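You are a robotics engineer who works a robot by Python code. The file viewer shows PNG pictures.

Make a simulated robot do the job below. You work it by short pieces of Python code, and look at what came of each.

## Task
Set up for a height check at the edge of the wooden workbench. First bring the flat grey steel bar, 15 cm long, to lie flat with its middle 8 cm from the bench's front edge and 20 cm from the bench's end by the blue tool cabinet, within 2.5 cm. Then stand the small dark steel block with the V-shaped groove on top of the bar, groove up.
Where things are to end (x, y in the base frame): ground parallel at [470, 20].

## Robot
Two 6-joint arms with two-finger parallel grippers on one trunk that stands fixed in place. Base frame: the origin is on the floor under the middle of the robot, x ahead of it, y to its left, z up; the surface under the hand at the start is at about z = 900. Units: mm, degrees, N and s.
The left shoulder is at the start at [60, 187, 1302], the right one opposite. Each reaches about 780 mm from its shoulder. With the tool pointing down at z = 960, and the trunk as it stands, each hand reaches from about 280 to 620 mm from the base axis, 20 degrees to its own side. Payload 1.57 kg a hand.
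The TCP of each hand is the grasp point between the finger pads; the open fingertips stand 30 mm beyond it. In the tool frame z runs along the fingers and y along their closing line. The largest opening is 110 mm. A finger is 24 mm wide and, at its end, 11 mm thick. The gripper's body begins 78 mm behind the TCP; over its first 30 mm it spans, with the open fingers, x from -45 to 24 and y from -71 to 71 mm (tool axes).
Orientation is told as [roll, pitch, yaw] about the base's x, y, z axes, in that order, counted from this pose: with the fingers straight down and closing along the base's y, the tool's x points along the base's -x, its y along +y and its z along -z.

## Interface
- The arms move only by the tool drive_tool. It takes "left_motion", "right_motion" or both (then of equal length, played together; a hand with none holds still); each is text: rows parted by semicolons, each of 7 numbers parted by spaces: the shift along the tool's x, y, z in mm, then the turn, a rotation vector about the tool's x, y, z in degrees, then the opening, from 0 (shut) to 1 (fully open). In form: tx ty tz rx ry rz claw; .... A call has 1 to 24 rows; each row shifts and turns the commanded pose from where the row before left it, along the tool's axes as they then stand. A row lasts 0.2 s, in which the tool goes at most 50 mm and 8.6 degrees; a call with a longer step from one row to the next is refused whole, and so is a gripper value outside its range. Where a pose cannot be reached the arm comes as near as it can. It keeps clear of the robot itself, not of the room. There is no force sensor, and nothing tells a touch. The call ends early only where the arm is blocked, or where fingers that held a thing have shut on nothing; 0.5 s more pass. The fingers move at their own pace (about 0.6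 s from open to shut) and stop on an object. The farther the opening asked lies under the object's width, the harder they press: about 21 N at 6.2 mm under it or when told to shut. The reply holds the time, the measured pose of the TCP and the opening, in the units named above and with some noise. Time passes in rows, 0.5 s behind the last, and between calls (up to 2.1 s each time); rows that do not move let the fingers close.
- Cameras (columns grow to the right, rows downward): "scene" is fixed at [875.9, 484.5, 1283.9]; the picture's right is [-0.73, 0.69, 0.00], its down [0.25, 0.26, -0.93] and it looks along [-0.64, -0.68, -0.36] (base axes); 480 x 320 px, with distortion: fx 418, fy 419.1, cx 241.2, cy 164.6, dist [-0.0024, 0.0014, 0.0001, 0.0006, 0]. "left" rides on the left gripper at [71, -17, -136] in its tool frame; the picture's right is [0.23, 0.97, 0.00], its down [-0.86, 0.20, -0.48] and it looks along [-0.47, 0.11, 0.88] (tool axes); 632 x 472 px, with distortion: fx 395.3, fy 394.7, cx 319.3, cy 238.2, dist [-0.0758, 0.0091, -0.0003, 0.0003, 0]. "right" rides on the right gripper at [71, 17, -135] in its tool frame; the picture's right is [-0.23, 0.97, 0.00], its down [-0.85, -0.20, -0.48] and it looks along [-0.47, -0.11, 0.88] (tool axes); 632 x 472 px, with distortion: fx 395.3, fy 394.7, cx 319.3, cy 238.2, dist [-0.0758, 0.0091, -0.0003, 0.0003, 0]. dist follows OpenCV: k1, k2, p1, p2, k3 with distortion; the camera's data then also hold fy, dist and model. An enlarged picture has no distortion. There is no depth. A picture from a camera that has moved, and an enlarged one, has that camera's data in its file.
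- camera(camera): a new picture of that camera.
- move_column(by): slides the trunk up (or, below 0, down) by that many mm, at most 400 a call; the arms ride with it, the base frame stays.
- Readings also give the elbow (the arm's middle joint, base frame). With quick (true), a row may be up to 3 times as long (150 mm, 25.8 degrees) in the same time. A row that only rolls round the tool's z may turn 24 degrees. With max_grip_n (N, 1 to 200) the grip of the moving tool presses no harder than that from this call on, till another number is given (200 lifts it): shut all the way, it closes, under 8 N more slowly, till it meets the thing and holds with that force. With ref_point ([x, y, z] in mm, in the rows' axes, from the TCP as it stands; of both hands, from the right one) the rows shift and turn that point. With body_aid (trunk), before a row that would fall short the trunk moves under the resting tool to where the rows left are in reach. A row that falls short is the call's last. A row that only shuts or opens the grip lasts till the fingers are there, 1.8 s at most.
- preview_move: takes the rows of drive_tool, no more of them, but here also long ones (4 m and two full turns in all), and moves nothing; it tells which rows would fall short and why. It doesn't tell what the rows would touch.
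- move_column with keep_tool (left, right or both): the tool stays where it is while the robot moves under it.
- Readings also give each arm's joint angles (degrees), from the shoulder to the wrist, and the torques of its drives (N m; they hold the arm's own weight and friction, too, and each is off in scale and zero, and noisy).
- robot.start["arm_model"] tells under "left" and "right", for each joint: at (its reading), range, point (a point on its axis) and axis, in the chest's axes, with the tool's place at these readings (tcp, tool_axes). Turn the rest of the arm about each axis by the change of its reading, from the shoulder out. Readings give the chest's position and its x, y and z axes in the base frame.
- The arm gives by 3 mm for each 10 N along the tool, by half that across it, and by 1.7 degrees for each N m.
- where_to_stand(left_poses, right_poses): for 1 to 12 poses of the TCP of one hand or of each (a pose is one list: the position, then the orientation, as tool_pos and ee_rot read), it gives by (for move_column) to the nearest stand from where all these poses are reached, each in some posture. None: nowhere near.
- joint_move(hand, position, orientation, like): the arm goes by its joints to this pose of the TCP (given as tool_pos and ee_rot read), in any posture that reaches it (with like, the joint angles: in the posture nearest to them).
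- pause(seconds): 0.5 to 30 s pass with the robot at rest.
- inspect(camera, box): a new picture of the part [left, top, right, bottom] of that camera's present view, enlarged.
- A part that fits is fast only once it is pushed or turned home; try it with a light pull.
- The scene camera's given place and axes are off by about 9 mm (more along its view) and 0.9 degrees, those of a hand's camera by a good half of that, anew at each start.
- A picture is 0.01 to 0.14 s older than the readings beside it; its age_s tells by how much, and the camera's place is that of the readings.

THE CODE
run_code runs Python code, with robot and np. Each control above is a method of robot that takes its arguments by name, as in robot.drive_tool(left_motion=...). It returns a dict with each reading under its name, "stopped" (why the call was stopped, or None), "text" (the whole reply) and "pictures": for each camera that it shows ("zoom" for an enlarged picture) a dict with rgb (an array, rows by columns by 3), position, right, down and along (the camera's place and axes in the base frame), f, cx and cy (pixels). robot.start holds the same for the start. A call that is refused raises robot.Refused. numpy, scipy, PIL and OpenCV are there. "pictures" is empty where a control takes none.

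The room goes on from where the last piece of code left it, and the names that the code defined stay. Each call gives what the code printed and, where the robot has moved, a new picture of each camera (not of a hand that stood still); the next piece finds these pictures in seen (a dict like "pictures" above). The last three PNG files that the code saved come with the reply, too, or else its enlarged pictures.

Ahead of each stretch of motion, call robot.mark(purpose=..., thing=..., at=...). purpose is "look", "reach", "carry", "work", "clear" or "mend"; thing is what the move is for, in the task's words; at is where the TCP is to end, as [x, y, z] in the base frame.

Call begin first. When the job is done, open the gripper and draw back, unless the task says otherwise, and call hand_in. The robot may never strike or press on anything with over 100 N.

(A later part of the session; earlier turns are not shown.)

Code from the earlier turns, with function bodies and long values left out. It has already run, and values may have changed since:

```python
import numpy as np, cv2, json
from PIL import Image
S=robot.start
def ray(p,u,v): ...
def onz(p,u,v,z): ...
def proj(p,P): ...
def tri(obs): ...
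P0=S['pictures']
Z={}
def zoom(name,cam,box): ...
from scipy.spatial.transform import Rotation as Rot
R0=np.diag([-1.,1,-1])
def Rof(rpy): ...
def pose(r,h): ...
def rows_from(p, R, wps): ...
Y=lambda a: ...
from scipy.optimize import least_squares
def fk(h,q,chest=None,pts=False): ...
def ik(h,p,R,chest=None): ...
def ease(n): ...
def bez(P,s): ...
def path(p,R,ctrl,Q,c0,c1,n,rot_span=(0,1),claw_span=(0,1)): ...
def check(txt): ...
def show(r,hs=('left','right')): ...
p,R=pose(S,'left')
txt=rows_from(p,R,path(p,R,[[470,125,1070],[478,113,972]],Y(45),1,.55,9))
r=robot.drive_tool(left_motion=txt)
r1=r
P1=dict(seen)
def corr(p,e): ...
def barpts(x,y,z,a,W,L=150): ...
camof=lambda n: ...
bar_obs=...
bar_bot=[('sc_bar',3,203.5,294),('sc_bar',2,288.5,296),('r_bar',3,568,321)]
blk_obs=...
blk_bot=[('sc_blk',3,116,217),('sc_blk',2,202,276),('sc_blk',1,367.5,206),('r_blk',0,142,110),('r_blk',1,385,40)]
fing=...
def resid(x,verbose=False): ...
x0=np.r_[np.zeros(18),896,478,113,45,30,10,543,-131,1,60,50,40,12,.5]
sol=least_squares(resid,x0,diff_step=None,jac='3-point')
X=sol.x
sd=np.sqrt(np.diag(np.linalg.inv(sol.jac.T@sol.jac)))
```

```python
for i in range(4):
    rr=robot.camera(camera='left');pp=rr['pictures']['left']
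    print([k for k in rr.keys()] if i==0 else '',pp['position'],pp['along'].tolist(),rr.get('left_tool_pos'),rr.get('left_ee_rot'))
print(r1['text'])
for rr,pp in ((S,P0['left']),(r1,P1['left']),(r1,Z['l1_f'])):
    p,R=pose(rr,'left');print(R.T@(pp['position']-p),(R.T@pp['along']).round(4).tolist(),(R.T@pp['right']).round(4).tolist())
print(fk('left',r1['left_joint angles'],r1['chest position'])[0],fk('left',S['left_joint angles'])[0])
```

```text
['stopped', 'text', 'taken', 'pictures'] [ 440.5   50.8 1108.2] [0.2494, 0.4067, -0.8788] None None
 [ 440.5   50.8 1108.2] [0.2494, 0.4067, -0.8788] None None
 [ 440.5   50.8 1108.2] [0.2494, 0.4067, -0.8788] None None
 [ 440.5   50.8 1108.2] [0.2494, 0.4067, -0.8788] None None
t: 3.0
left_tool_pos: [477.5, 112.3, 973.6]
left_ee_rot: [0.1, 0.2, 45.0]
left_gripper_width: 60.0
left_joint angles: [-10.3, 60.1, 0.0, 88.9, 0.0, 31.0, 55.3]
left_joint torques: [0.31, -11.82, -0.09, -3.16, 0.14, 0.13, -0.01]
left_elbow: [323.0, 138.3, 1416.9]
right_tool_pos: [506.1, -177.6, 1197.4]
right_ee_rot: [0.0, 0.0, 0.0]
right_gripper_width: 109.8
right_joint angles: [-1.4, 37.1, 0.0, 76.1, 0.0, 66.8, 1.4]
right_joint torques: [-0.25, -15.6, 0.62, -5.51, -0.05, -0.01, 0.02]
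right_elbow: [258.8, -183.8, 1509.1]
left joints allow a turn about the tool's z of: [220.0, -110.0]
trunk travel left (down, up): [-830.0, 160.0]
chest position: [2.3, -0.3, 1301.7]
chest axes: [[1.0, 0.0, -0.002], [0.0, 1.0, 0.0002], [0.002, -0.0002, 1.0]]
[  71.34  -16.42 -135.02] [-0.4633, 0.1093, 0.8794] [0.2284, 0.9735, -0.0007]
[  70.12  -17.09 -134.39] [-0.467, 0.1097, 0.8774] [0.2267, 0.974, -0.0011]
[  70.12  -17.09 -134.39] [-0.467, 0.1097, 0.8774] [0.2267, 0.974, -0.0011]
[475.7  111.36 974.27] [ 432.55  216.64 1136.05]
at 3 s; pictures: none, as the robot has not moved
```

```python
def mount(h):
    s=1 if h=='left' else -1
    rt=np.array([s*0.2272,0.9738,0]);al=np.array([-0.4655,s*0.1086,0.8784]);rt/=np.linalg.norm(rt);al-=rt*(al@rt);al/=np.linalg.norm(al)
    return np.array([71,-s*16.7,-135.3]),np.array([rt,np.cross(al,rt),al]).T
def toolfromcam(pp,h):
    t,M=mount(h);C=np.array([pp['right'],pp['down'],pp['along']]).T
    R=Rot.from_matrix(C@M.T).as_matrix();return pp['position']-R@t,R
def fake(pp,h,w):
    p,R=toolfromcam(pp,h);return {h+'_tool_pos':p,h+'_ee_rot':Rot.from_matrix(R@R0.T).as_euler('xyz',degrees=True),h+'_gripper_width':w}
FL0=fake(P0['left'],'left',110);FL1=fake(P1['left'],'left',60.2);FR0=fake(P0['right'],'right',110)
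print(FL0,FL1,FR0)
fing=[(n,(FR0 if h=='right' else (FL0 if rr is S else FL1)),h,*rest) for n,rr,h,*rest in fing]
def fit(verbose=False):
    global X
    sol=least_squares(resid,x0,jac='3-point');X=sol.x
    sd=np.sqrt(np.diag(np.linalg.inv(sol.jac.T@sol.jac)))
    print(X[:18].reshape(3,6));print(dict(zip('zt bx by ba bw bh kx ky ka kl kw kh hw g'.split(),zip(X[18:].round(2).tolist(),sd[18:].round(2).tolist()))),sol.cost)
    if verbose: resid(X,True)
fit()
```

```text
{'left_tool_pos': array([ 434.83,  217.49, 1134.86]), 'left_ee_rot': array([ 0.01,  0.03, -0.03]), 'left_gripper_width': 110} {'left_tool_pos': array([478.44, 112.93, 972.83]), 'left_ee_rot': array([ 0.19,  0.1 , 44.97]), 'left_gripper_width': 60.2} {'right_tool_pos': array([ 504.37, -175.37, 1195.91]), 'right_ee_rot': array([ 0.06, -0.02,  0.08]), 'right_gripper_width': 110}
[[-1.18  0.88  6.8  -0.05 -0.16 -0.18]
 [ 4.02 -4.11 -4.44 -0.58 -0.09  0.83]
 [-1.94 -2.77 -2.95  0.12  0.    0.09]]
{'zt': (899.57, 0.66), 'bx': (478.34, 0.34), 'by': (113.65, 0.3), 'ba': (45.02, 0.15), 'bw': (29.63, 0.31), 'bh': (9.88, 0.42), 'kx': (543.32, 0.49), 'ky': (-128.67, 0.38), 'ka': (1.26, 0.3), 'kl': (59.3, 0.36), 'kw': (49.26, 0.39), 'kh': (39.92, 0.45), 'hw': (11.78, 0.1), 'g': (0.83, 0.19)} 16.82725961574857
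at 3 s; pictures: none, as the robot has not moved
```

```python
cmdL=(np.array([478,113,972.]),Y(45))
def go(h,cmd,W,**kw):
    txt=rows_from(*cmd,W);check(txt)
    r=robot.drive_tool(**{h+'_motion':txt},**kw);show(r,(h,))
    return r,(np.array(W[-1][0],float),W[-1][1])
g=[478.2,113.6,931.0]
W=path(*cmdL,[g],Y(45),.55,.44,4)+[(g,Y(45),0)]
robot.mark(purpose='reach',thing='flat grey steel bar',at=[478,114,931])
r2,cmdL=go('left',cmdL,W)
zoom('sc2','scene',[220,240,316,304])
zoom('l2_f','left',[220,125,430,282])
print(toolfromcam(Z['l2_f'],'left')[0])
```

```text
rows 5 max step 13.0 max turn 0.0
t 4.3 stopped stopped in row 4 (left hand): the arm was blocked; the commanded pose is now the measured one chest [1.8, -1.0, 1302.9]
left [477.2, 112.8, 939.3] [0.3, 0.3, 45.0] 50.1 [0.64, -12.24, -0.13, -2.66, 0.12, -0.03, 0.0]
sc2 {'position': array([ 875.9,  484.5, 1283.9]), 'right': array([-0.73,  0.69,  0.  ]), 'down': array([ 0.25,  0.26, -0.93]), 'along': array([-0.64, -0.68, -0.36]), 'f': 2089.5, 'cx': 106.0, 'cy': -375.6, 'age_s': 0.022, 'rgb': (320, 480, 3)}
l2_f {'position': array([ 440.5,   51.7, 1075. ]), 'right': array([-0.85,  0.53,  0.01]), 'down': array([0.47, 0.75, 0.48]), 'along': array([ 0.25,  0.41, -0.88]), 'f': 1175.7, 'cx': 298.7, 'cy': 341.0, 'age_s': 0.018, 'rgb': (472, 632, 3)}
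[478.14 113.87 939.56]
at 4 s; pictures: scene, left, sc2.png, l2_f.png
```

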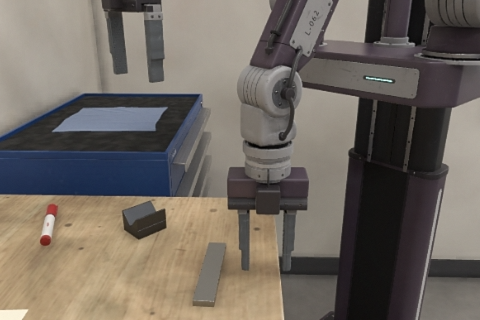

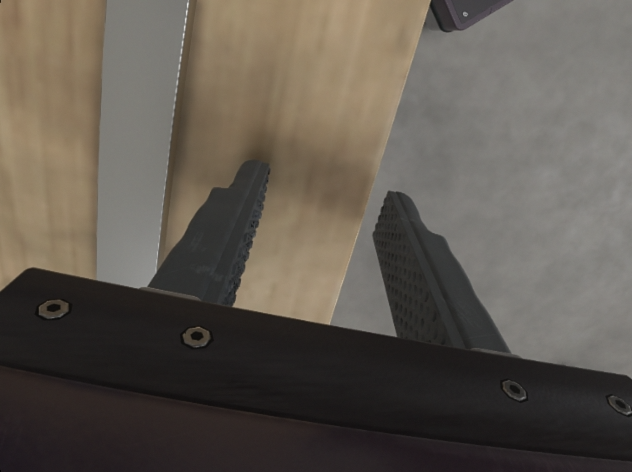

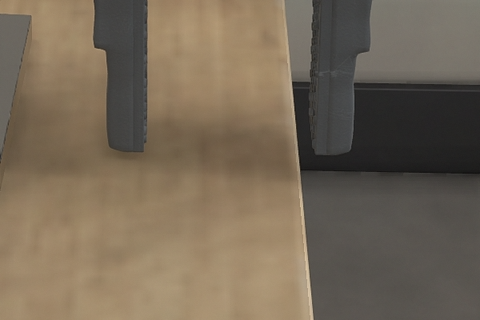

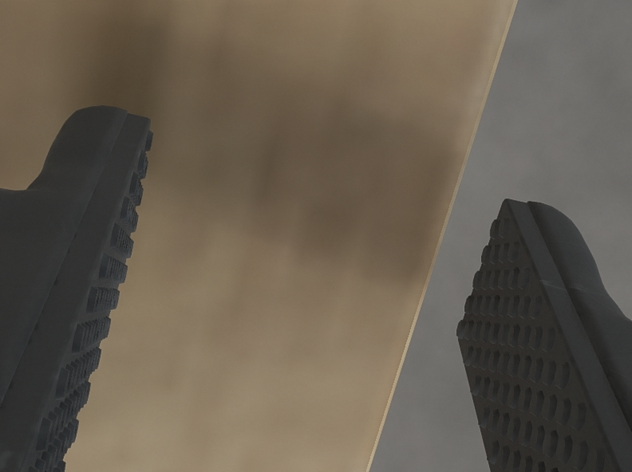

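```python
print(r2['text'])
P2=dict(seen)
zoom('sc2_bar','scene',[150,232,270,312])
pr=robot.camera(camera='right')['pictures']['right'];Z['r2_full']=pr
Image.fromarray(pr['rgb']).save('r2_full.png')
zoom('r2_bar','right',[432,0,632,150])
```

```text
t: 4.3
left_tool_pos: [477.2, 112.8, 939.3]
left_ee_rot: [0.3, 0.3, 45.0]
left_gripper_width: 50.1
left_joint angles: [-10.1, 65.6, 0.0, 85.9, 0.0, 28.7, 55.1]
left_joint torques: [0.64, -12.24, -0.13, -2.66, 0.12, -0.03, 0.0]
left_elbow: [330.3, 137.2, 1388.6]
right_tool_pos: [506.3, -177.5, 1197.4]
right_ee_rot: [0.0, 0.0, 0.0]
right_gripper_width: 109.8
right_joint angles: [-1.4, 37.1, 0.0, 76.1, 0.0, 66.8, 1.4]
right_joint torques: [-0.52, -15.49, 0.56, -5.45, -0.05, 0.02, 0.03]
right_elbow: [258.0, -183.1, 1508.8]
left joints allow a turn about the tool's z of: [220.0, -110.0]
trunk travel left (down, up): [-830.0, 160.0]
chest position: [1.8, -1.0, 1302.9]
chest axes: [[1.0, 0.0, -0.0022], [0.0, 1.0, 0.0002], [0.0022, -0.0002, 1.0]]
stopped in row 4 (left hand): the arm was blocked; the commanded pose is now the measured one
sc2_bar {'position': array([ 875.9,  484.5, 1283.9]), 'right': array([-0.73,  0.69,  0.  ]), 'down': array([ 0.25,  0.26, -0.93]), 'along': array([-0.64, -0.68, -0.36]), 'f': 1670.2, 'cx': 364.8, 'cy': -268.3, 'age_s': 0.022, 'rgb': (320, 480, 3)}
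r2_bar {'position': array([ 433.6, -159.2, 1331.3]), 'right': array([0.23, 0.97, 0.  ]), 'down': array([ 0.86, -0.2 ,  0.48]), 'along': array([ 0.46, -0.11, -0.88]), 'f': 1108.6, 'cx': -317.2, 'cy': 722.4, 'age_s': 0.042, 'rgb': (472, 632, 3)}
at 4 s; pictures: sc2_bar.png, r2_full.png, r2_bar.png
```

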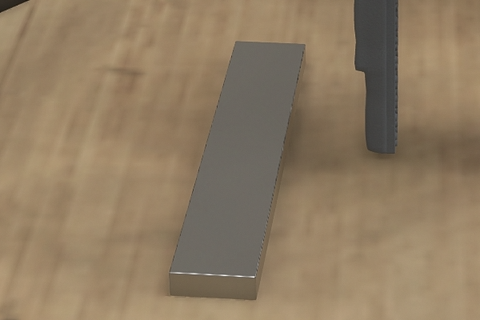

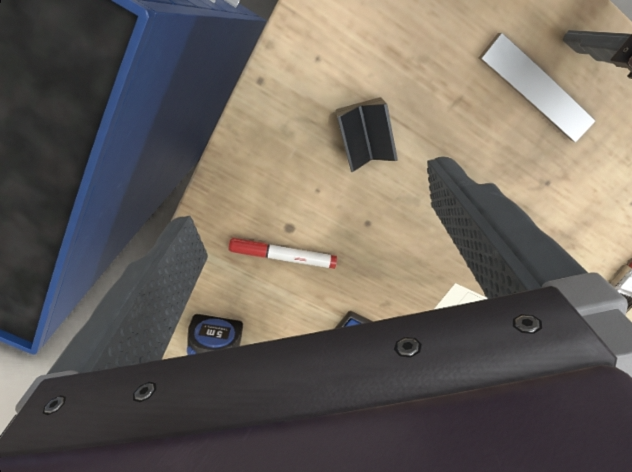

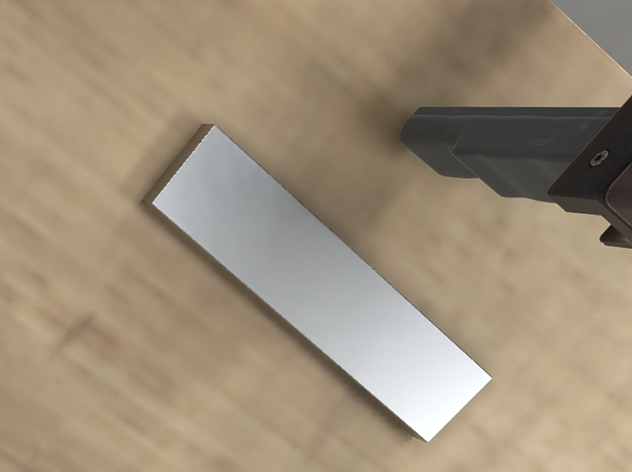

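```python
E=X[:18].reshape(3,6)
cs=corr(Z['sc2_bar'],E[2]);cr=corr(Z['r2_bar'],E[1]);cl=corr(P2['left'],E[0])
pairs2=[((234.5,41),(152,203.5)),((305.5,43),(215,124)),((256,277),(492,378)),((169,273),(428.5,442.5))]
C=[]
for s,l in pairs2:
    Xp,e=tri([(cs,*s),(cr,*l)]);print(Xp,np.round(e,2),onz(cs,*s,909.5),onz(cr,*l,909.5));C.append(Xp)
C=np.array(C);print(C.mean(0),np.array([np.linalg.norm(C[i]-C[(i+1)%4]) for i in range(4)]),np.degrees(np.arctan2(*(C[2]+C[3]-C[0]-C[1])[[1,0]])))
print('left cam edges',[onz(cl,*uv,909.5) for uv in [(106,2),(96,275),(188,2),(157,262)]])
p,R=toolfromcam(P2['left'],'left')
for t in ([12,-26,30],[12,-36,30],[-12,-36,30],[-12,-26,30]): print(t,p+R@t,proj(cs,p+R@t),proj(cr,p+R@t))
# knots on bench
print('knot',tri([(cs,122,72),(cr,78,328)]))
print('edge L',[onz(cl,*uv,900) for uv in [(429,2),(332,322)]], [onz(corr(P0['left'],E[0]),*uv,900) for uv in [(137,0),(372,330)]])
print('end R',[onz(corr(P0['right'],E[1]),*uv,900) for uv in [(278,0),(175,212)]])
print('scene',[onz(corr(P0['scene'],E[2]),*uv,900) for uv in [(273,198.5),(283,319),(0,195),(170,197)]])
```

```text
[497.62  -0.02 909.41] [0.34 0.34] [498.01  -0.06 909.5 ] [497.33   0.15 909.5 ]
[477.44  21.87 909.57] [0.18 0.18] [477.2   21.86 909.5 ] [477.59  21.79 909.5 ]
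[588.29 121.92 909.59] [0.2 0.2] [588.04 121.94 909.5 ] [588.48 121.85 909.5 ]
[608.27 100.31 909.74] [0.23 0.23] [608.29  99.93 909.5 ] [608.19 100.58 909.5 ]
[542.9   61.02 909.58] [ 29.77 149.32  29.44 149.37] 42.13328925819817
left cam edges [array([503.46,   5.28, 909.5 ]), array([594.62,  87.59, 909.5 ]), array([478.41,  22.02, 909.5 ]), array([562.55,  98.29, 909.5 ])]
[12, -26, 30] [487.89  87.03 909.48] [394.98 117.44] [414.64 105.04]
[12, -36, 30] [494.97  79.96 909.43] [369.53 117.15] [391.27 133.93]
[-12, -36, 30] [511.93  96.94 909.36] [367.9  153.73] [439.35 174.69]
[-12, -26, 30] [504.85 104.01 909.4 ] [394.25 154.04] [462.87 146.72]
knot (array([536.72, -25.65, 899.46]), [1.4699980372379924, 1.469998037238123])
edge L [array([403.15,  68.23, 900.  ]), array([513.67, 181.45, 900.  ])] [array([379.54,  48.51, 900.  ]), array([670.39, 335.51, 900.  ])]
end R [array([ 399.99, -184.45,  900.  ]), array([ 585.54, -370.48,  900.  ])]
scene [array([279.18, -52.99, 900.  ]), array([537.1 , 201.94, 900.  ]), array([ 696.1 , -472.61,  900.  ]), array([ 433.81, -209.89,  900.  ])]
at 4 s; pictures: none, as the robot has not moved
```

```python
pm,Rm=pose(r2,'left');pc,Rc=toolfromcam(P2['left'],'left')
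cmdL=((pm+pc)/2,Rot.from_matrix([Rm,Rc]).mean().as_matrix())
W=path(*cmdL,[[478,113,978],[535,68,980],[542.9,61,954]],Y(42.1),50/110,.55,6)
print(np.array([w[0] for w in W]))
robot.mark(purpose='mend',thing='flat grey steel bar',at=[543,61,932])
r3,cmdL=go('left',cmdL,W)
zoom('l3','left',[120,0,540,314])
print(toolfromcam(Z['l3'],'left')[0])
```

```text
[[479.37 111.97 949.92]
 [489.14 104.22 963.56]
 [506.42  90.49 970.78]
 [524.59  75.97 969.84]
 [537.86  65.23 962.4 ]
 [542.9   61.   954.  ]]
rows 6 max step 23.3 max turn 0.6
t 5.9 stopped None chest [1.9, -1.1, 1302.9]
left [542.0, 60.1, 954.5] [0.1, 0.1, 42.1] 59.6 [0.84, -13.27, -0.25, -4.67, 0.21, -0.02, -0.13]
l3 {'position': array([ 501.2,    2.1, 1090. ]), 'right': array([-0.82,  0.57,  0.  ]), 'down': array([0.5 , 0.72, 0.48]), 'along': array([ 0.27,  0.39, -0.88]), 'f': 565.5, 'cx': 299.3, 'cy': 360.1, 'age_s': 0.02, 'rgb': (472, 632, 3)}
[542.32  62.05 954.57]
at 6 s; pictures: scene, left, l3.png
```

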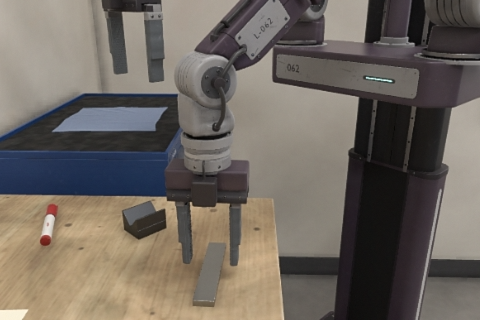

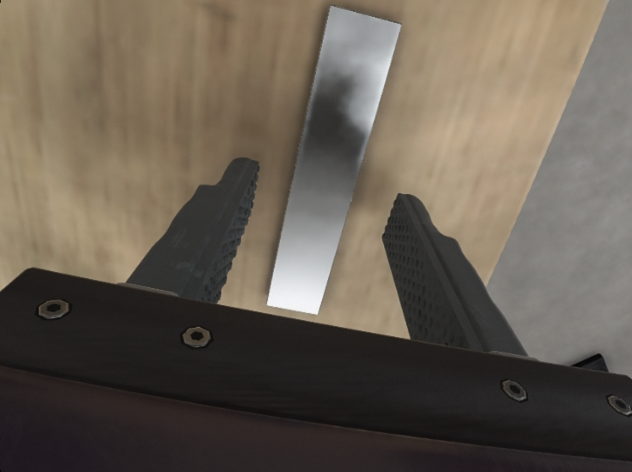

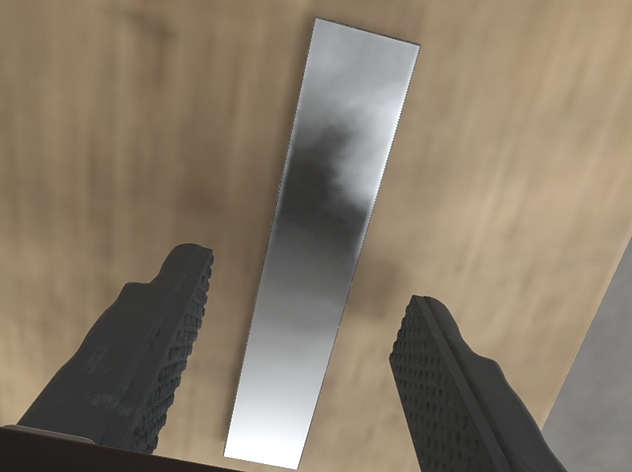

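```python
cl=corr(Z['l3'],E[0])
C=np.array([onz(cl,*uv,909.5) for uv in [(314,16),(421,44.5),(298,470.5),(222.5,456.5)]])
cb=C.mean(0);print(cb,np.array([np.linalg.norm(C[i]-C[(i+1)%4]) for i in range(4)]),np.degrees(np.arctan2(*(C[2]+C[3]-C[0]-C[1])[[1,0]])))
assert np.linalg.norm(cb[:2]-[542.6,61.3])<3
g=[543.2,60.8,931.5]
W=path(*cmdL,[g],Y(42.1),.55,.47,3)+[(g,Y(42.1),0)]
robot.mark(purpose='reach',thing='flat grey steel bar',at=[543,61,932])
r4,cmdL=go('left',cmdL,W)
zoom('l4','left',[100,0,560,344])
zoom('sc4','scene',[150,232,270,312])
print(toolfromcam(Z['l4'],'left')[0])
```

```text
[542.02  61.25 909.5 ] [ 29.71 150.24  30.09 150.04] 42.46238398694951
rows 4 max step 9.9 max turn 0.0
t 8.0 stopped None chest [1.7, -1.5, 1302.9]
left [542.9, 61.0, 933.1] [-0.3, 0.2, 42.1] 29.7 [1.44, -12.9, -0.18, -5.41, 0.02, -0.07, -0.03]
l4 {'position': array([ 502.7,    1.5, 1067.8]), 'right': array([-0.82,  0.57, -0.  ]), 'down': array([0.5 , 0.72, 0.48]), 'along': array([ 0.27,  0.39, -0.88]), 'f': 514.0, 'cx': 300.7, 'cy': 328.9, 'age_s': 0.051, 'rgb': (472, 632, 3)}
sc4 {'position': array([ 875.9,  484.5, 1283.9]), 'right': array([-0.73,  0.69,  0.  ]), 'down': array([ 0.25,  0.26, -0.93]), 'along': array([-0.64, -0.68, -0.36]), 'f': 1670.2, 'cx': 364.8, 'cy': -268.3, 'age_s': 0.022, 'rgb': (320, 480, 3)}
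[544.45  61.02 932.37]
at 8 s; pictures: scene, left, l4.png, sc4.png
```

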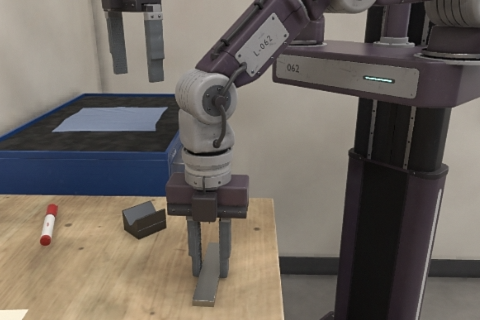

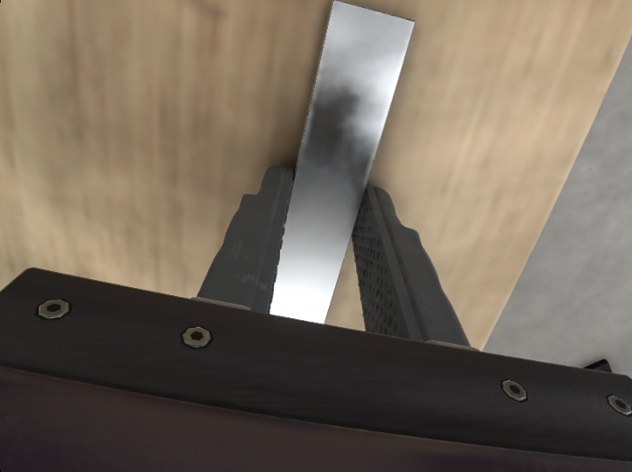

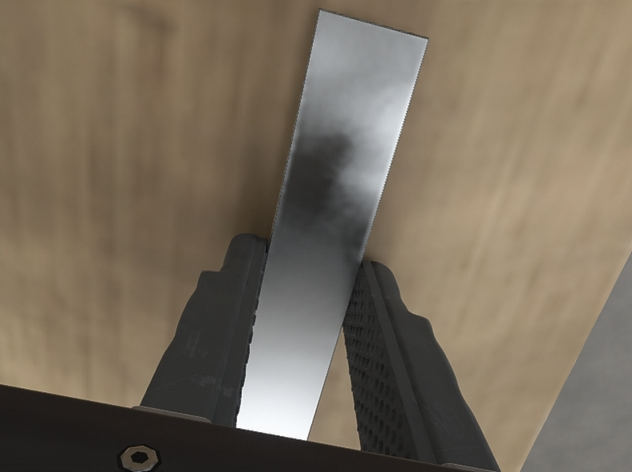

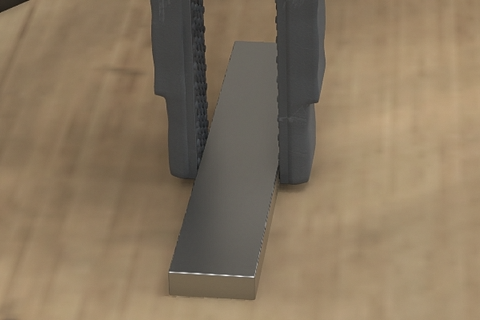

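```python
tg=[472.3,22.5,931.5]
W=path(*cmdL,[[543.2,60.8,972],[472.3,22.5,972],[472.3,22.5,934.5]],Y(44.8),0,0,8)+[(tg,Y(44.8),0)]
print(np.array([w[0] for w in W]))
robot.mark(purpose='carry',thing='flat grey steel bar',at=[472,22,932])
r5,cmdL=go('left',cmdL,W)
zoom('l5','left',[100,0,560,344])
zoom('sc5','scene',[165,212,285,292])
print(toolfromcam(Z['l5'],'left')[0])
```

```text
[[542.31  60.32 939.01]
 [536.79  57.34 949.88]
 [524.6   50.75 958.7 ]
 [508.56  42.09 962.23]
 [492.33  33.32 959.98]
 [479.53  26.41 952.34]
 [473.34  23.06 941.98]
 [472.3   22.5  934.5 ]
 [472.3   22.5  931.5 ]]
rows 9 max step 18.6 max turn 0.5
t 10.1 stopped None chest [1.9, -1.3, 1302.9]
left [472.2, 22.0, 932.7] [-0.1, 0.1, 44.7] 29.8 [0.63, -13.13, -0.06, -4.12, 0.16, -0.11, -0.05]
l5 {'position': array([ 433.5,  -39. , 1068.4]), 'right': array([-0.85,  0.53, -0.  ]), 'down': array([0.47, 0.74, 0.48]), 'along': array([ 0.26,  0.4 , -0.88]), 'f': 514.0, 'cx': 300.7, 'cy': 328.9, 'age_s': 0.048, 'rgb': (472, 632, 3)}
sc5 {'position': array([ 875.9,  484.5, 1283.9]), 'right': array([-0.73,  0.69,  0.  ]), 'down': array([ 0.25,  0.26, -0.93]), 'along': array([-0.64, -0.68, -0.36]), 'f': 1671.3, 'cx': 304.9, 'cy': -188.9, 'age_s': 0.019, 'rgb': (320, 480, 3)}
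[472.43  22.41 932.98]
at 10 s; pictures: scene, left, l5.png, sc5.png
```

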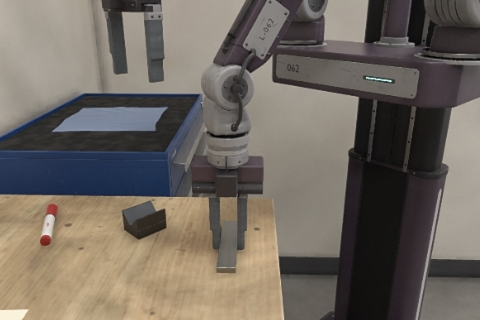

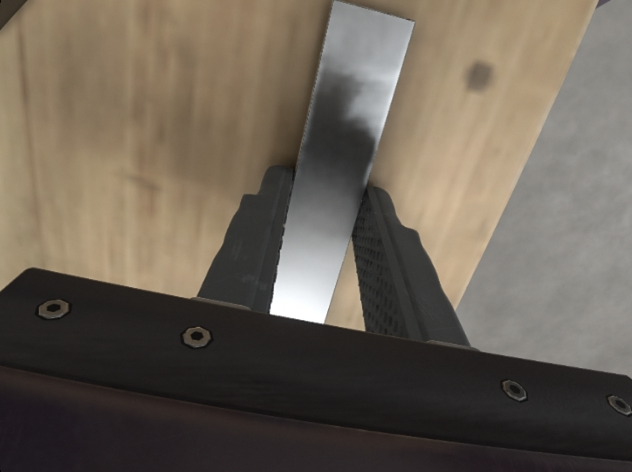

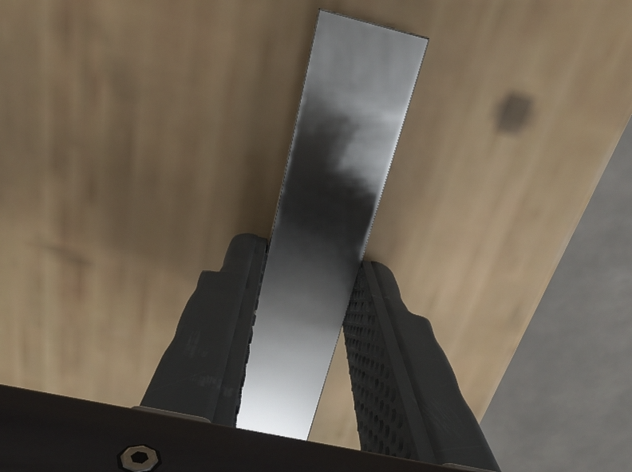

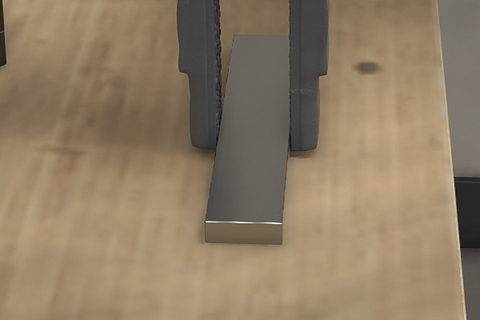

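```python
W=[(cmdL[0],cmdL[1],.5)]+path(*cmdL,[[472.3,22.5,1030],[455,110,1065],[430,225,1075]],Y(44.8),.5,.5,9)
robot.mark(purpose='clear',thing='flat grey steel bar',at=[430,225,1075])
r6,cmdL=go('left',cmdL,W)
zoom('sc6_bar','scene',[165,212,285,292])
zoom('r6_bar','right',[400,0,600,150])
assert r6['stopped'] is None
cmdR=(np.array([505.3,-176.4,1196.5]),Y(0))
W=path(*cmdR,[[540,-134,1110],[543.5,-129.3,1000]],Y(1.3),1,.8,8)
robot.mark(purpose='reach',thing='small dark steel block with the V-shaped groove',at=[543,-129,938])
r7,cmdR=go('right',cmdR,W)
```

```text
rows 10 max step 42.5 max turn 0.0
t 13.2 stopped None chest [1.3, -0.7, 1302.9]
left [428.9, 225.3, 1076.4] [-0.1, 0.2, 44.7] 54.9 [0.13, -8.91, -0.22, -4.06, 0.08, 0.13, -0.01]
sc6_bar {'position': array([ 875.9,  484.5, 1283.9]), 'right': array([-0.73,  0.69,  0.  ]), 'down': array([ 0.25,  0.26, -0.93]), 'along': array([-0.64, -0.68, -0.36]), 'f': 1671.3, 'cx': 304.9, 'cy': -188.9, 'age_s': 0.032, 'rgb': (320, 480, 3)}
r6_bar {'position': array([ 434. , -159.2, 1331.4]), 'right': array([0.23, 0.97, 0.  ]), 'down': array([ 0.86, -0.2 ,  0.48]), 'along': array([ 0.47, -0.11, -0.88]), 'f': 1123.1, 'cx': -226.1, 'cy': 724.9, 'age_s': 0.051, 'rgb': (472, 632, 3)}
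rows 8 max step 35.0 max turn 0.2
t 15.9 stopped None chest [2.8, 0.2, 1301.8]
right [541.1, -130.9, 1002.8] [-0.3, 0.2, 1.4] 88.1 [-0.36, -18.69, 0.52, -4.6, -0.08, -0.05, -0.04]
at 16 s; pictures: scene, right, left, sc6_bar.png, r6_bar.png
```

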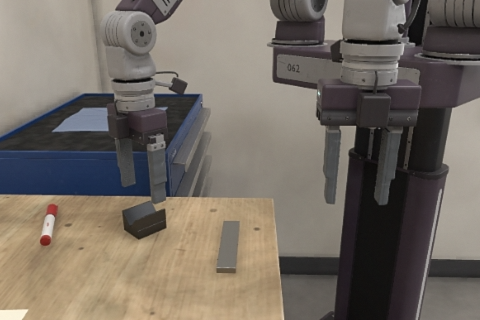

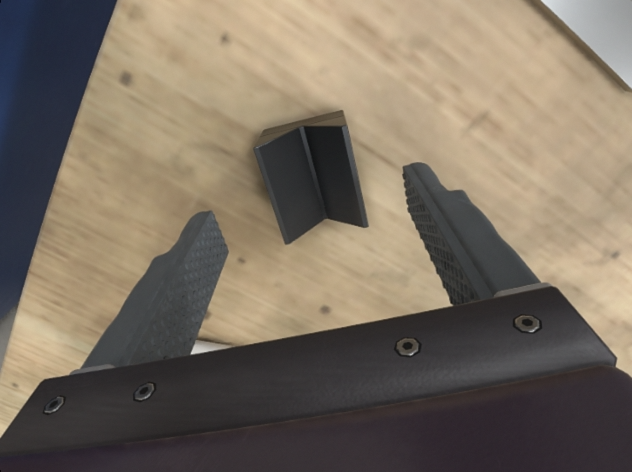

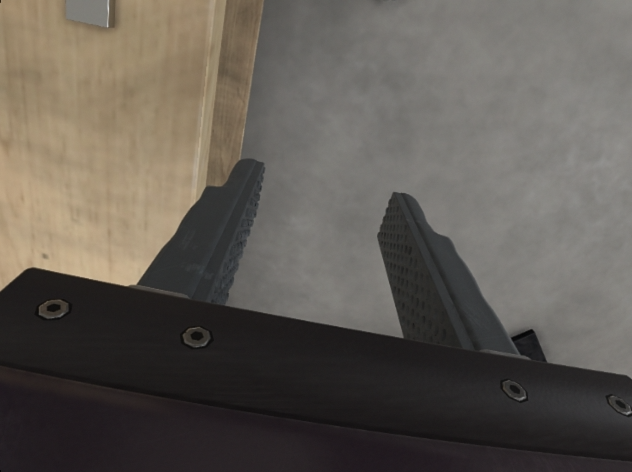

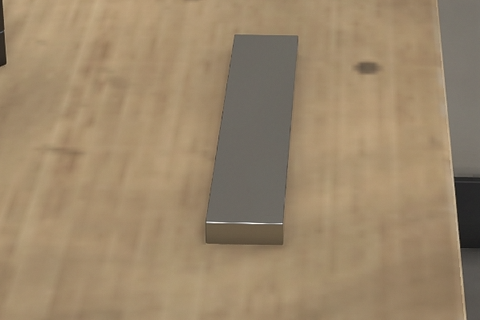

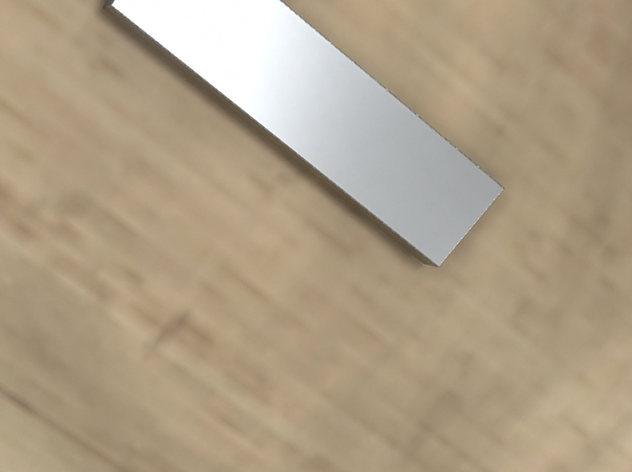

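```python
P7=dict(seen)
cs=corr(Z['sc6_bar'],E[2]);cr=corr(Z['r6_bar'],E[1])
C=np.array([onz(cs,*uv,909.5) for uv in [(233.5,34.5),(298.5,35.5),(283.5,223.5),(205.5,222)]])
print(C,C.mean(0),np.degrees(np.arctan2(*(C[2]+C[3]-C[0]-C[1])[[1,0]])))
print([onz(cr,*uv,909.5) for uv in [(110,5),(504,188),(439,266.5)]])
print(toolfromcam(P7['right'],'right')[0],fake(P7['right'],'right',88))
zoom('r7_blk','right',[185,90,435,277])
zoom('sc7','scene',[90,170,195,240])
```

```text
[[430.43 -39.58 909.5 ]
 [409.12 -18.04 909.5 ]
 [514.5   86.02 909.5 ]
 [535.54  64.73 909.5 ]] [472.4   23.28 909.5 ] 44.7110152785564
[array([429.9 , -41.22, 909.5 ]), array([515.21,  84.86, 909.5 ]), array([535.94,  64.24, 909.5 ])]
[ 540.09 -130.69 1000.69] {'right_tool_pos': array([ 540.09, -130.69, 1000.69]), 'right_ee_rot': array([-0.23,  0.14,  1.49]), 'right_gripper_width': 88}
r7_blk {'position': array([ 469. , -115.3, 1136.1]), 'right': array([ 0.2 ,  0.98, -0.  ]), 'down': array([ 0.86, -0.18,  0.48]), 'along': array([ 0.47, -0.1 , -0.88]), 'f': 979.8, 'cx': 339.8, 'cy': 375.0, 'age_s': 0.048, 'rgb': (472, 632, 3)}
sc7 {'position': array([ 875.9,  484.5, 1283.9]), 'right': array([-0.73,  0.69,  0.  ]), 'down': array([ 0.25,  0.26, -0.93]), 'along': array([-0.64, -0.68, -0.36]), 'f': 1909.0, 'cx': 691.0, 'cy': -24.1, 'age_s': 0.029, 'rgb': (320, 480, 3)}
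at 16 s; pictures: r7_blk.png, sc7.png
```

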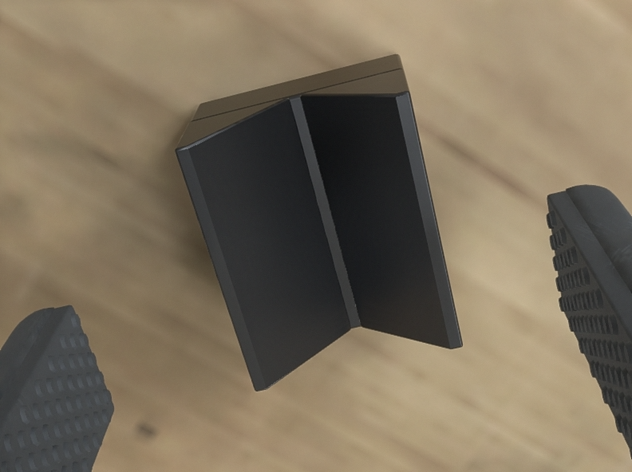

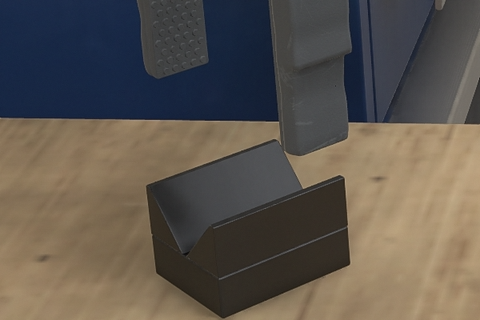

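```python
FR7=fake(P7['right'],'right',88)
blk_obs+=[('r7_blk',0,175,150),('r7_blk',1,410,91),('r7_blk',2,463,347),('r7_blk',3,256,392),('sc7',3,146,185),('sc7',0,278,139),('sc7',1,344,176.5),('sc7',2,212,226)]
blk_bot+=[('r7_blk',0,200,104),('r7_blk',1,397,53),('sc7',3,156,272),('sc7',2,222,318),('sc7',1,350,263.5)]
fing+=[('r7_blk',FR7,'right',1,-1,72,305),('r7_blk',FR7,'right',-1,-1,115,409),('r7_blk',FR7,'right',1,1,547,195),
 ('sc7',FR7,'right',-1,-1,156,79),('sc7',FR7,'right',1,-1,209,62),('sc7',FR7,'right',-1,1,283,151)]
fit(True);E=X[:18].reshape(3,6)
cr=corr(Z['r7_blk'],E[1])
C=np.array([onz(cr,u,v,939.5) for n,i,u,v in blk_obs if n=='r7_blk']);print(C.mean(0),C.mean(0)-FR7['right_tool_pos'],np.degrees(np.arctan2(*(C[2]+C[3]-C[0]-C[1])[[1,0]])))
```

```text
[[-1.22  1.22  6.5   0.06 -0.14 -0.16]
 [ 4.93 -3.5  -4.96 -0.41 -0.35  0.84]
 [-2.81 -2.4  -3.52  0.15  0.08  0.07]]
{'zt': (898.71, 0.43), 'bx': (478.03, 0.3), 'by': (113.36, 0.26), 'ba': (44.95, 0.15), 'bw': (29.79, 0.3), 'bh': (10.23, 0.38), 'kx': (542.49, 0.24), 'ky': (-129.81, 0.23), 'ka': (1.16, 0.22), 'kl': (59.73, 0.26), 'kw': (49.23, 0.29), 'kh': (40.01, 0.33), 'hw': (11.79, 0.09), 'g': (0.96, 0.16)} 30.993767284796395
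l_bar [ 0.12 -0.28]
l_bar [-0.19 -0.  ]
l_bar [0.11 0.44]
l_bar [-0.08  0.55]
l1_a [ 0.5  -0.43]
l1_a [ 0.36 -0.26]
l1_b [ 0.1  -0.72]
l1_b [ 0.36 -0.76]
sc_bar [-0.3  -0.46]
sc_bar [-0.44 -0.23]
sc_bar [0.28 0.14]
sc_bar [-0.13  0.47]
r_bar [0.3 0.5]
sc_bar [-0.25  0.38]
sc_bar [0.15 0.23]
r_bar [0.68 0.33]
sc_blk [0.14 0.06]
sc_blk [-0.25 -0.48]
sc_blk [ 0.19 -0.08]
sc_blk [-0.29  0.26]
r_blk [-0.19 -0.04]
r_blk [-0.42 -0.2 ]
r_blk [-0.81 -0.09]
r_blk [-0.83  0.18]
r7_blk [ 0.7  -0.06]
r7_blk [0.2  0.38]
r7_blk [0.15 0.41]
r7_blk [0.43 0.11]
sc7 [ 0.14 -0.12]
sc7 [-1.08 -0.4 ]
sc7 [0.09 0.07]
sc7 [0.38 0.61]
sc_blk [ 0.2  -0.08]
sc_blk [0.04 0.12]
sc_blk [ 0.47 -0.14]
r_blk [-0.51 -0.46]
r_blk [-0.36 -0.03]
r7_blk [ 0.55 -0.01]
r7_blk [0.95 0.34]
sc7 [0.2  0.05]
sc7 [ 0.11 -0.  ]
sc7 [ 0.27 -0.  ]
l_f1 [0.01 0.09]
l_f1 [-0.05  0.11]
l_f2 [-0.18 -0.  ]
l_f2 [-0.18 -0.29]
l1_f [-0.12  0.05]
l1_f [0.01 0.06]
l1_f [0.16 0.4 ]
r_f1 [-0.01  0.22]
r_f1 [ 0.19 -0.  ]
r_f2 [-0.15 -0.33]
r_f2 [ 0.02 -0.17]
sc_lf [-0.34 -0.42]
sc_lf [-0.07 -0.27]
sc_lf [ 0.15 -0.19]
sc_rf [0.37 0.09]
sc_rf [-0.01 -0.07]
sc_rf [0.76 0.26]
r7_blk [-0.12  0.07]
r7_blk [0.04 0.09]
r7_blk [-0.2  -0.29]
sc7 [0.14 0.13]
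sc7 [-0.67  0.24]
sc7 [-0.36 -0.25]
[ 541.78 -130.01  939.5 ] [  1.69   0.68 -61.19] 1.3252442419824928
at 16 s; pictures: none, as the robot has not moved
```

```python
cmdR=(np.array([540.3,-130.7,1001.2]),Y(1.4))
g=[542.3,-129.9,937.0]
W=path(*cmdR,[g],Y(1.3),.8,.68,5)+[(g,Y(1.3),0)]
robot.mark(purpose='reach',thing='small dark steel block with the V-shaped groove',at=[542,-130,937])
r8,cmdR=go('right',cmdR,W)
zoom('r8_blk','right',[170,90,450,299])
zoom('sc8','scene',[95,185,260,295])
print(fake(Z['r8_blk'],'right',0))
```

```text
rows 6 max step 17.4 max turn 0.0
t 18.2 stopped None chest [3.1, -0.1, 1301.8]
right [544.5, -129.1, 936.6] [0.2, 0.1, 1.4] 49.7 [-0.61, -18.79, 0.55, -4.44, 0.01, 0.13, 0.07]
r8_blk {'position': array([ 472. , -113.5, 1071.3]), 'right': array([0.2 , 0.98, 0.  ]), 'down': array([ 0.86, -0.18,  0.48]), 'along': array([ 0.47, -0.09, -0.88]), 'f': 874.2, 'cx': 337.4, 'cy': 335.6, 'age_s': 0.029, 'rgb': (472, 632, 3)}
sc8 {'position': array([ 875.9,  484.5, 1283.9]), 'right': array([-0.73,  0.69,  0.  ]), 'down': array([ 0.25,  0.26, -0.93]), 'along': array([-0.64, -0.68, -0.36]), 'f': 1214.4, 'cx': 425.2, 'cy': -58.7, 'age_s': 0.043, 'rgb': (320, 480, 3)}
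{'right_tool_pos': array([ 543.32, -127.97,  935.91]), 'right_ee_rot': array([0.21, 0.02, 1.41]), 'right_gripper_width': 0}
at 18 s; pictures: scene, right, r8_blk.png, sc8.png
```

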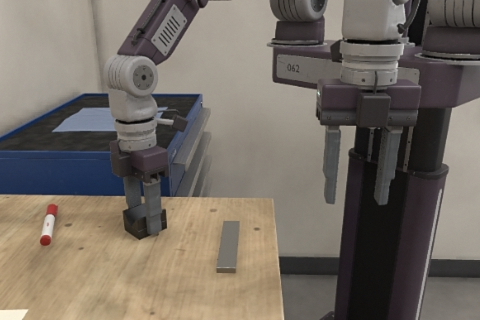

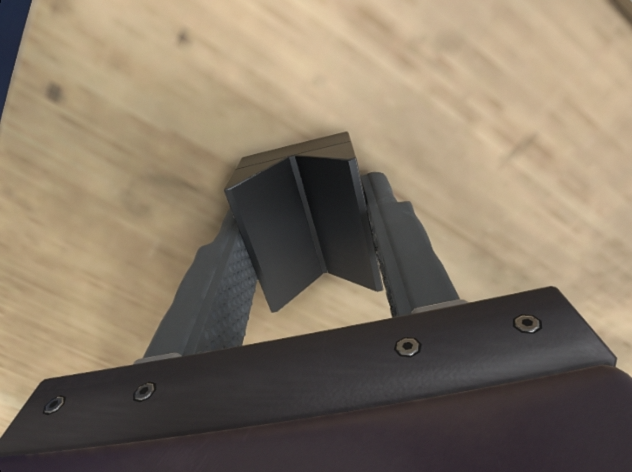

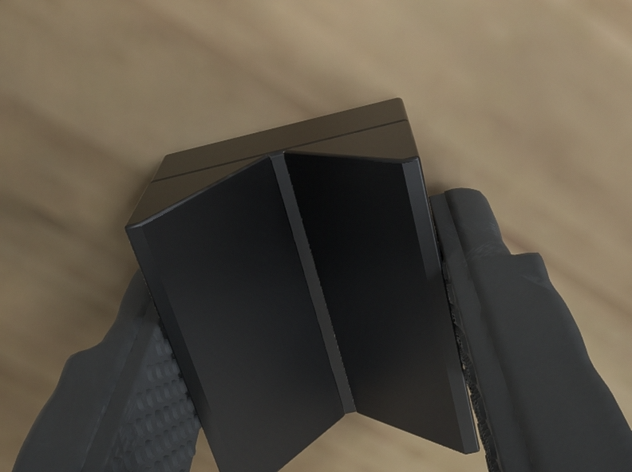

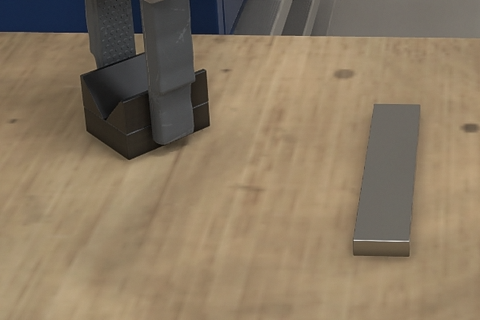

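```python
W=path(*cmdR,[[542.3,-129.9,995],[471.8,22.5,1005],[471.8,22.5,959]],Y(44.7),0,0,12,rot_span=(0.06,0.92))
print(np.array([w[0] for w in W]))
robot.mark(purpose='carry',thing='small dark steel block with the V-shaped groove',at=[472,23,946])
r9,cmdR=go('right',cmdR,W)
zoom('r9','right',[110,0,530,314])
zoom('sc9','scene',[170,202,290,282])
print(fake(Z['r9'],'right',0))
```

```text
[[ 541.83 -128.88  945.03]
 [ 539.43 -123.69  956.01]
 [ 534.38 -112.77  966.96]
 [ 527.13  -97.11  975.97]
 [ 518.44  -78.31  982.52]
 [ 508.98  -57.86  986.51]
 [ 499.39  -37.13  987.92]
 [ 490.28  -17.45  986.69]
 [ 482.27   -0.14  982.73]
 [ 476.07   13.27  975.92]
 [ 472.57   20.84  966.85]
 [ 471.8    22.5   959.  ]]
rows 12 max step 22.9 max turn 5.7
t 21.1 stopped None chest [3.0, 1.0, 1302.1]
right [473.0, 23.4, 959.1] [-0.2, 0.2, 44.8] 49.7 [-0.05, -22.26, 0.54, -5.49, -0.02, 0.01, 0.03]
r9 {'position': array([ 411.3,  -14.6, 1093.6]), 'right': array([-0.52,  0.85, -0.  ]), 'down': array([0.75, 0.46, 0.48]), 'along': array([ 0.41,  0.25, -0.88]), 'f': 565.5, 'cx': 315.1, 'cy': 359.9, 'age_s': 0.042, 'rgb': (472, 632, 3)}
sc9 {'position': array([ 875.9,  484.5, 1283.9]), 'right': array([-0.73,  0.69,  0.  ]), 'down': array([ 0.25,  0.26, -0.93]), 'along': array([-0.64, -0.68, -0.36]), 'f': 1671.3, 'cx': 284.8, 'cy': -148.9, 'age_s': 0.023, 'rgb': (320, 480, 3)}
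{'right_tool_pos': array([473.54,  23.02, 958.19]), 'right_ee_rot': array([-0.12,  0.12, 44.65]), 'right_gripper_width': 0}
at 21 s; pictures: scene, right, r9.png, sc9.png
```

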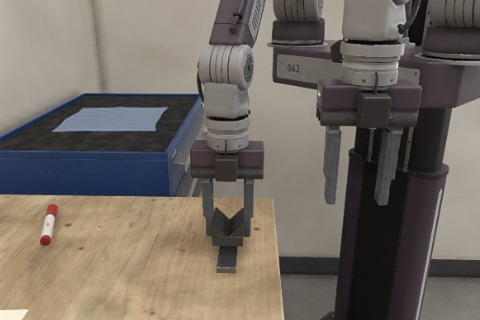

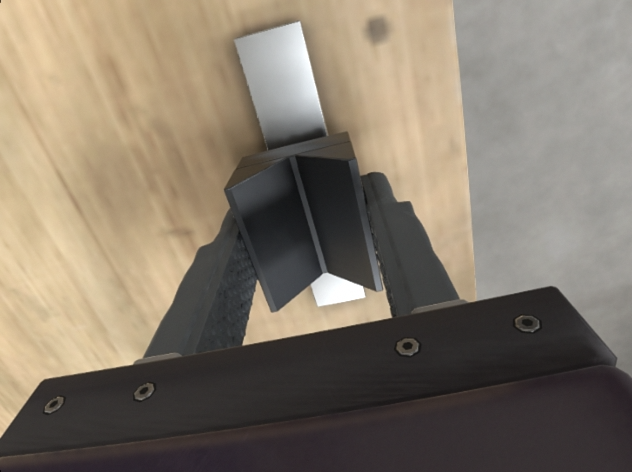

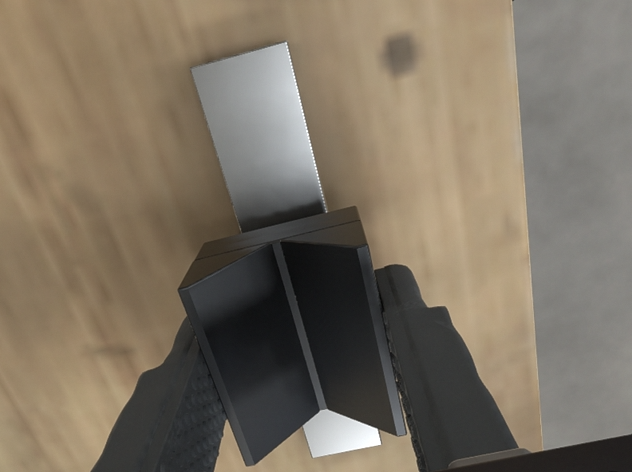

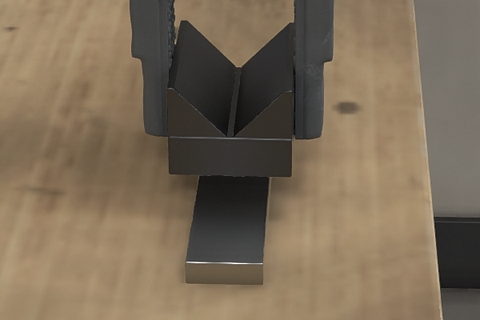

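```python
cr=corr(Z['r9'],E[1]);cs=corr(Z['sc9'],E[2])
def fitbox(cam,obs,L,Wd,x0,H=0):
    def f(x):
        T=barpts(x[0],x[1],x[2],x[3],Wd,L);B=barpts(x[0],x[1],x[2]-H,x[3],Wd,L)
        return np.concatenate([proj(cam,(B if b else T)[i])-[u,v] for i,b,u,v in obs])
    s=least_squares(f,x0);return s.x,np.abs(s.fun).max().round(1)
print('bar  r',fitbox(cr,[(0,0,191,69),(1,0,287,41),(2,0,381.5,445),(3,0,312.5,458)],150,30,[472,23,910,45]))
print('blk  r',fitbox(cr,[(0,0,177.5,290),(1,0,368,245),(2,0,405,434),(3,0,246,466),(0,1,205,242),(1,1,356,205)],59.8,49.6,[472,23,960,45],39.6))
print('bar s',onz(cs,185.5,262.5,909.2),onz(cs,263.5,264,909.2))
print('blk s',onz(cs,168.5,174,921.5),onz(cs,291,177,921.5),[onz(cs,*uv,961.2) for uv in [(181,20),(295,22),(292.5,91),(167,88)]])
print('edge',onz(cr,513,5,899.5),onz(cr,542,445,899.5))
```

```text
bar  r (array([470.81,  20.69, 907.84,  44.38]), np.float64(0.9))
blk  r (array([473.07,  22.57, 959.67,  44.29]), np.float64(1.2))
bar s [535.68  64.89 909.2 ] [514.63  86.18 909.2 ]
blk s [512.57  27.35 921.5 ] [478.11  63.1  921.5 ] [array([470.24, -13.67, 961.2 ]), array([436.03,  21.36, 961.2 ]), array([478.06,  63.87, 961.2 ]), array([512.49,  27.92, 961.2 ])]
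edge [364.84  31.24 899.5 ] [483.71 147.9  899.5 ]
at 21 s; pictures: none, as the robot has not moved
```

```python
W=[([470.4,21.2,953],Y(44.7),0),([470,20.9,948.3],Y(44.7),0),([470,20.9,945.6],Y(44.7),0)]
robot.mark(purpose='carry',thing='small dark steel block with the V-shaped groove',at=[471,22,946])
r10,cmdR=go('right',cmdR,W)
zoom('r10','right',[110,0,530,314])
zoom('sc10','scene',[170,202,290,282])
print(fake(Z['r10'],'right',0))
```

```text
rows 3 max step 6.3 max turn 0.0
t 21.9 stopped None chest [2.0, 1.3, 1301.4]
right [471.7, 23.2, 947.3] [0.1, 0.1, 44.5] 49.7 [-0.02, -18.39, 0.49, -3.87, -0.41, 0.02, 0.09]
r10 {'position': array([ 409.7,  -14.2, 1082. ]), 'right': array([-0.52,  0.85, -0.  ]), 'down': array([0.75, 0.46, 0.48]), 'along': array([ 0.41,  0.25, -0.88]), 'f': 565.5, 'cx': 315.1, 'cy': 359.9, 'age_s': 0.024, 'rgb': (472, 632, 3)}
sc10 {'position': array([ 875.9,  484.5, 1283.9]), 'right': array([-0.73,  0.69,  0.  ]), 'down': array([ 0.25,  0.26, -0.93]), 'along': array([-0.64, -0.68, -0.36]), 'f': 1671.3, 'cx': 284.8, 'cy': -148.9, 'age_s': 0.039, 'rgb': (320, 480, 3)}
{'right_tool_pos': array([472.03,  23.58, 946.67]), 'right_ee_rot': array([-0.06,  0.04, 44.59]), 'right_gripper_width': 0}
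at 22 s; pictures: scene, right, r10.png, sc10.png
```

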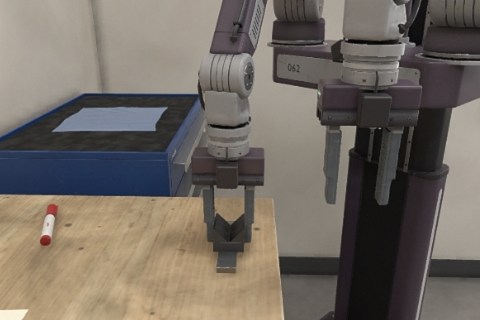

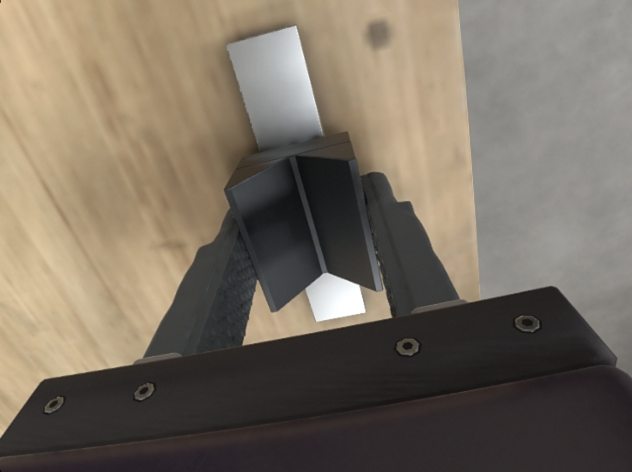

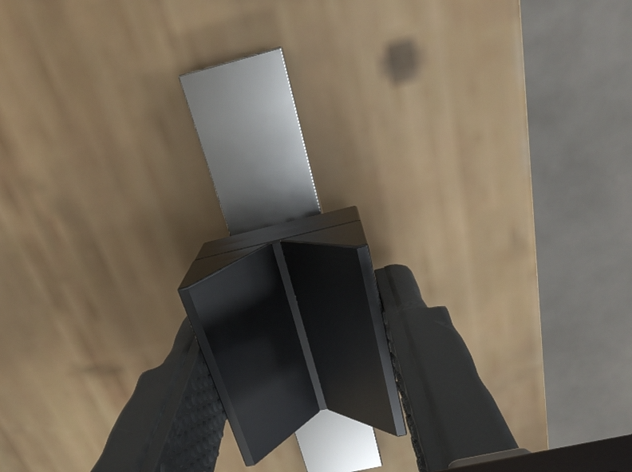

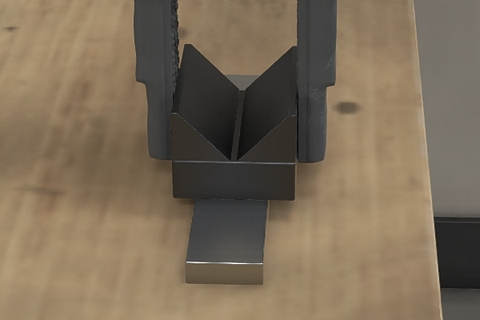

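```python
W=[(cmdR[0],cmdR[1],.8)]+path(*cmdR,[[470,20.9,1040],[470,20.9,1060],[460,-10,1100]],Y(44.7),.8,.8,7)
print(np.array([w[0] for w in W]))
robot.mark(purpose='clear',thing='small dark steel block with the V-shaped groove',at=[460,-10,1100])
r11,cmdR=go('right',cmdR,W)
zoom('r11','right',[220,0,520,224])
zoom('sc11','scene',[170,195,296,279])
```

```text
[[ 470.     20.9   945.6 ]
 [ 470.     20.9   958.92]
 [ 469.97   20.81  981.64]
 [ 469.76   20.16 1010.86]
 [ 468.8    17.21 1042.23]
 [ 466.12    8.92 1070.04]
 [ 462.5    -2.27 1089.45]
 [ 460.    -10.   1100.  ]]
rows 8 max step 31.5 max turn 0.0
t 24.5 stopped None chest [1.7, 0.9, 1301.3]
right [462.1, -8.3, 1099.9] [0.1, 0.2, 44.5] 87.9 [-0.79, -15.49, 0.33, -5.25, -0.2, 0.07, 0.09]
r11 {'position': array([ 399.4,  -45.2, 1234.2]), 'right': array([-0.52,  0.85, -0.  ]), 'down': array([0.75, 0.46, 0.48]), 'along': array([ 0.41,  0.25, -0.88]), 'f': 791.4, 'cx': 208.0, 'cy': 500.9, 'age_s': 0.038, 'rgb': (472, 632, 3)}
sc11 {'position': array([ 875.9,  484.5, 1283.9]), 'right': array([-0.73,  0.69,  0.  ]), 'down': array([ 0.25,  0.26, -0.93]), 'along': array([-0.64, -0.68, -0.36]), 'f': 1591.4, 'cx': 271.2, 'cy': -115.1, 'age_s': 0.019, 'rgb': (320, 480, 3)}
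at 24 s; pictures: scene, right, r11.png, sc11.png
```

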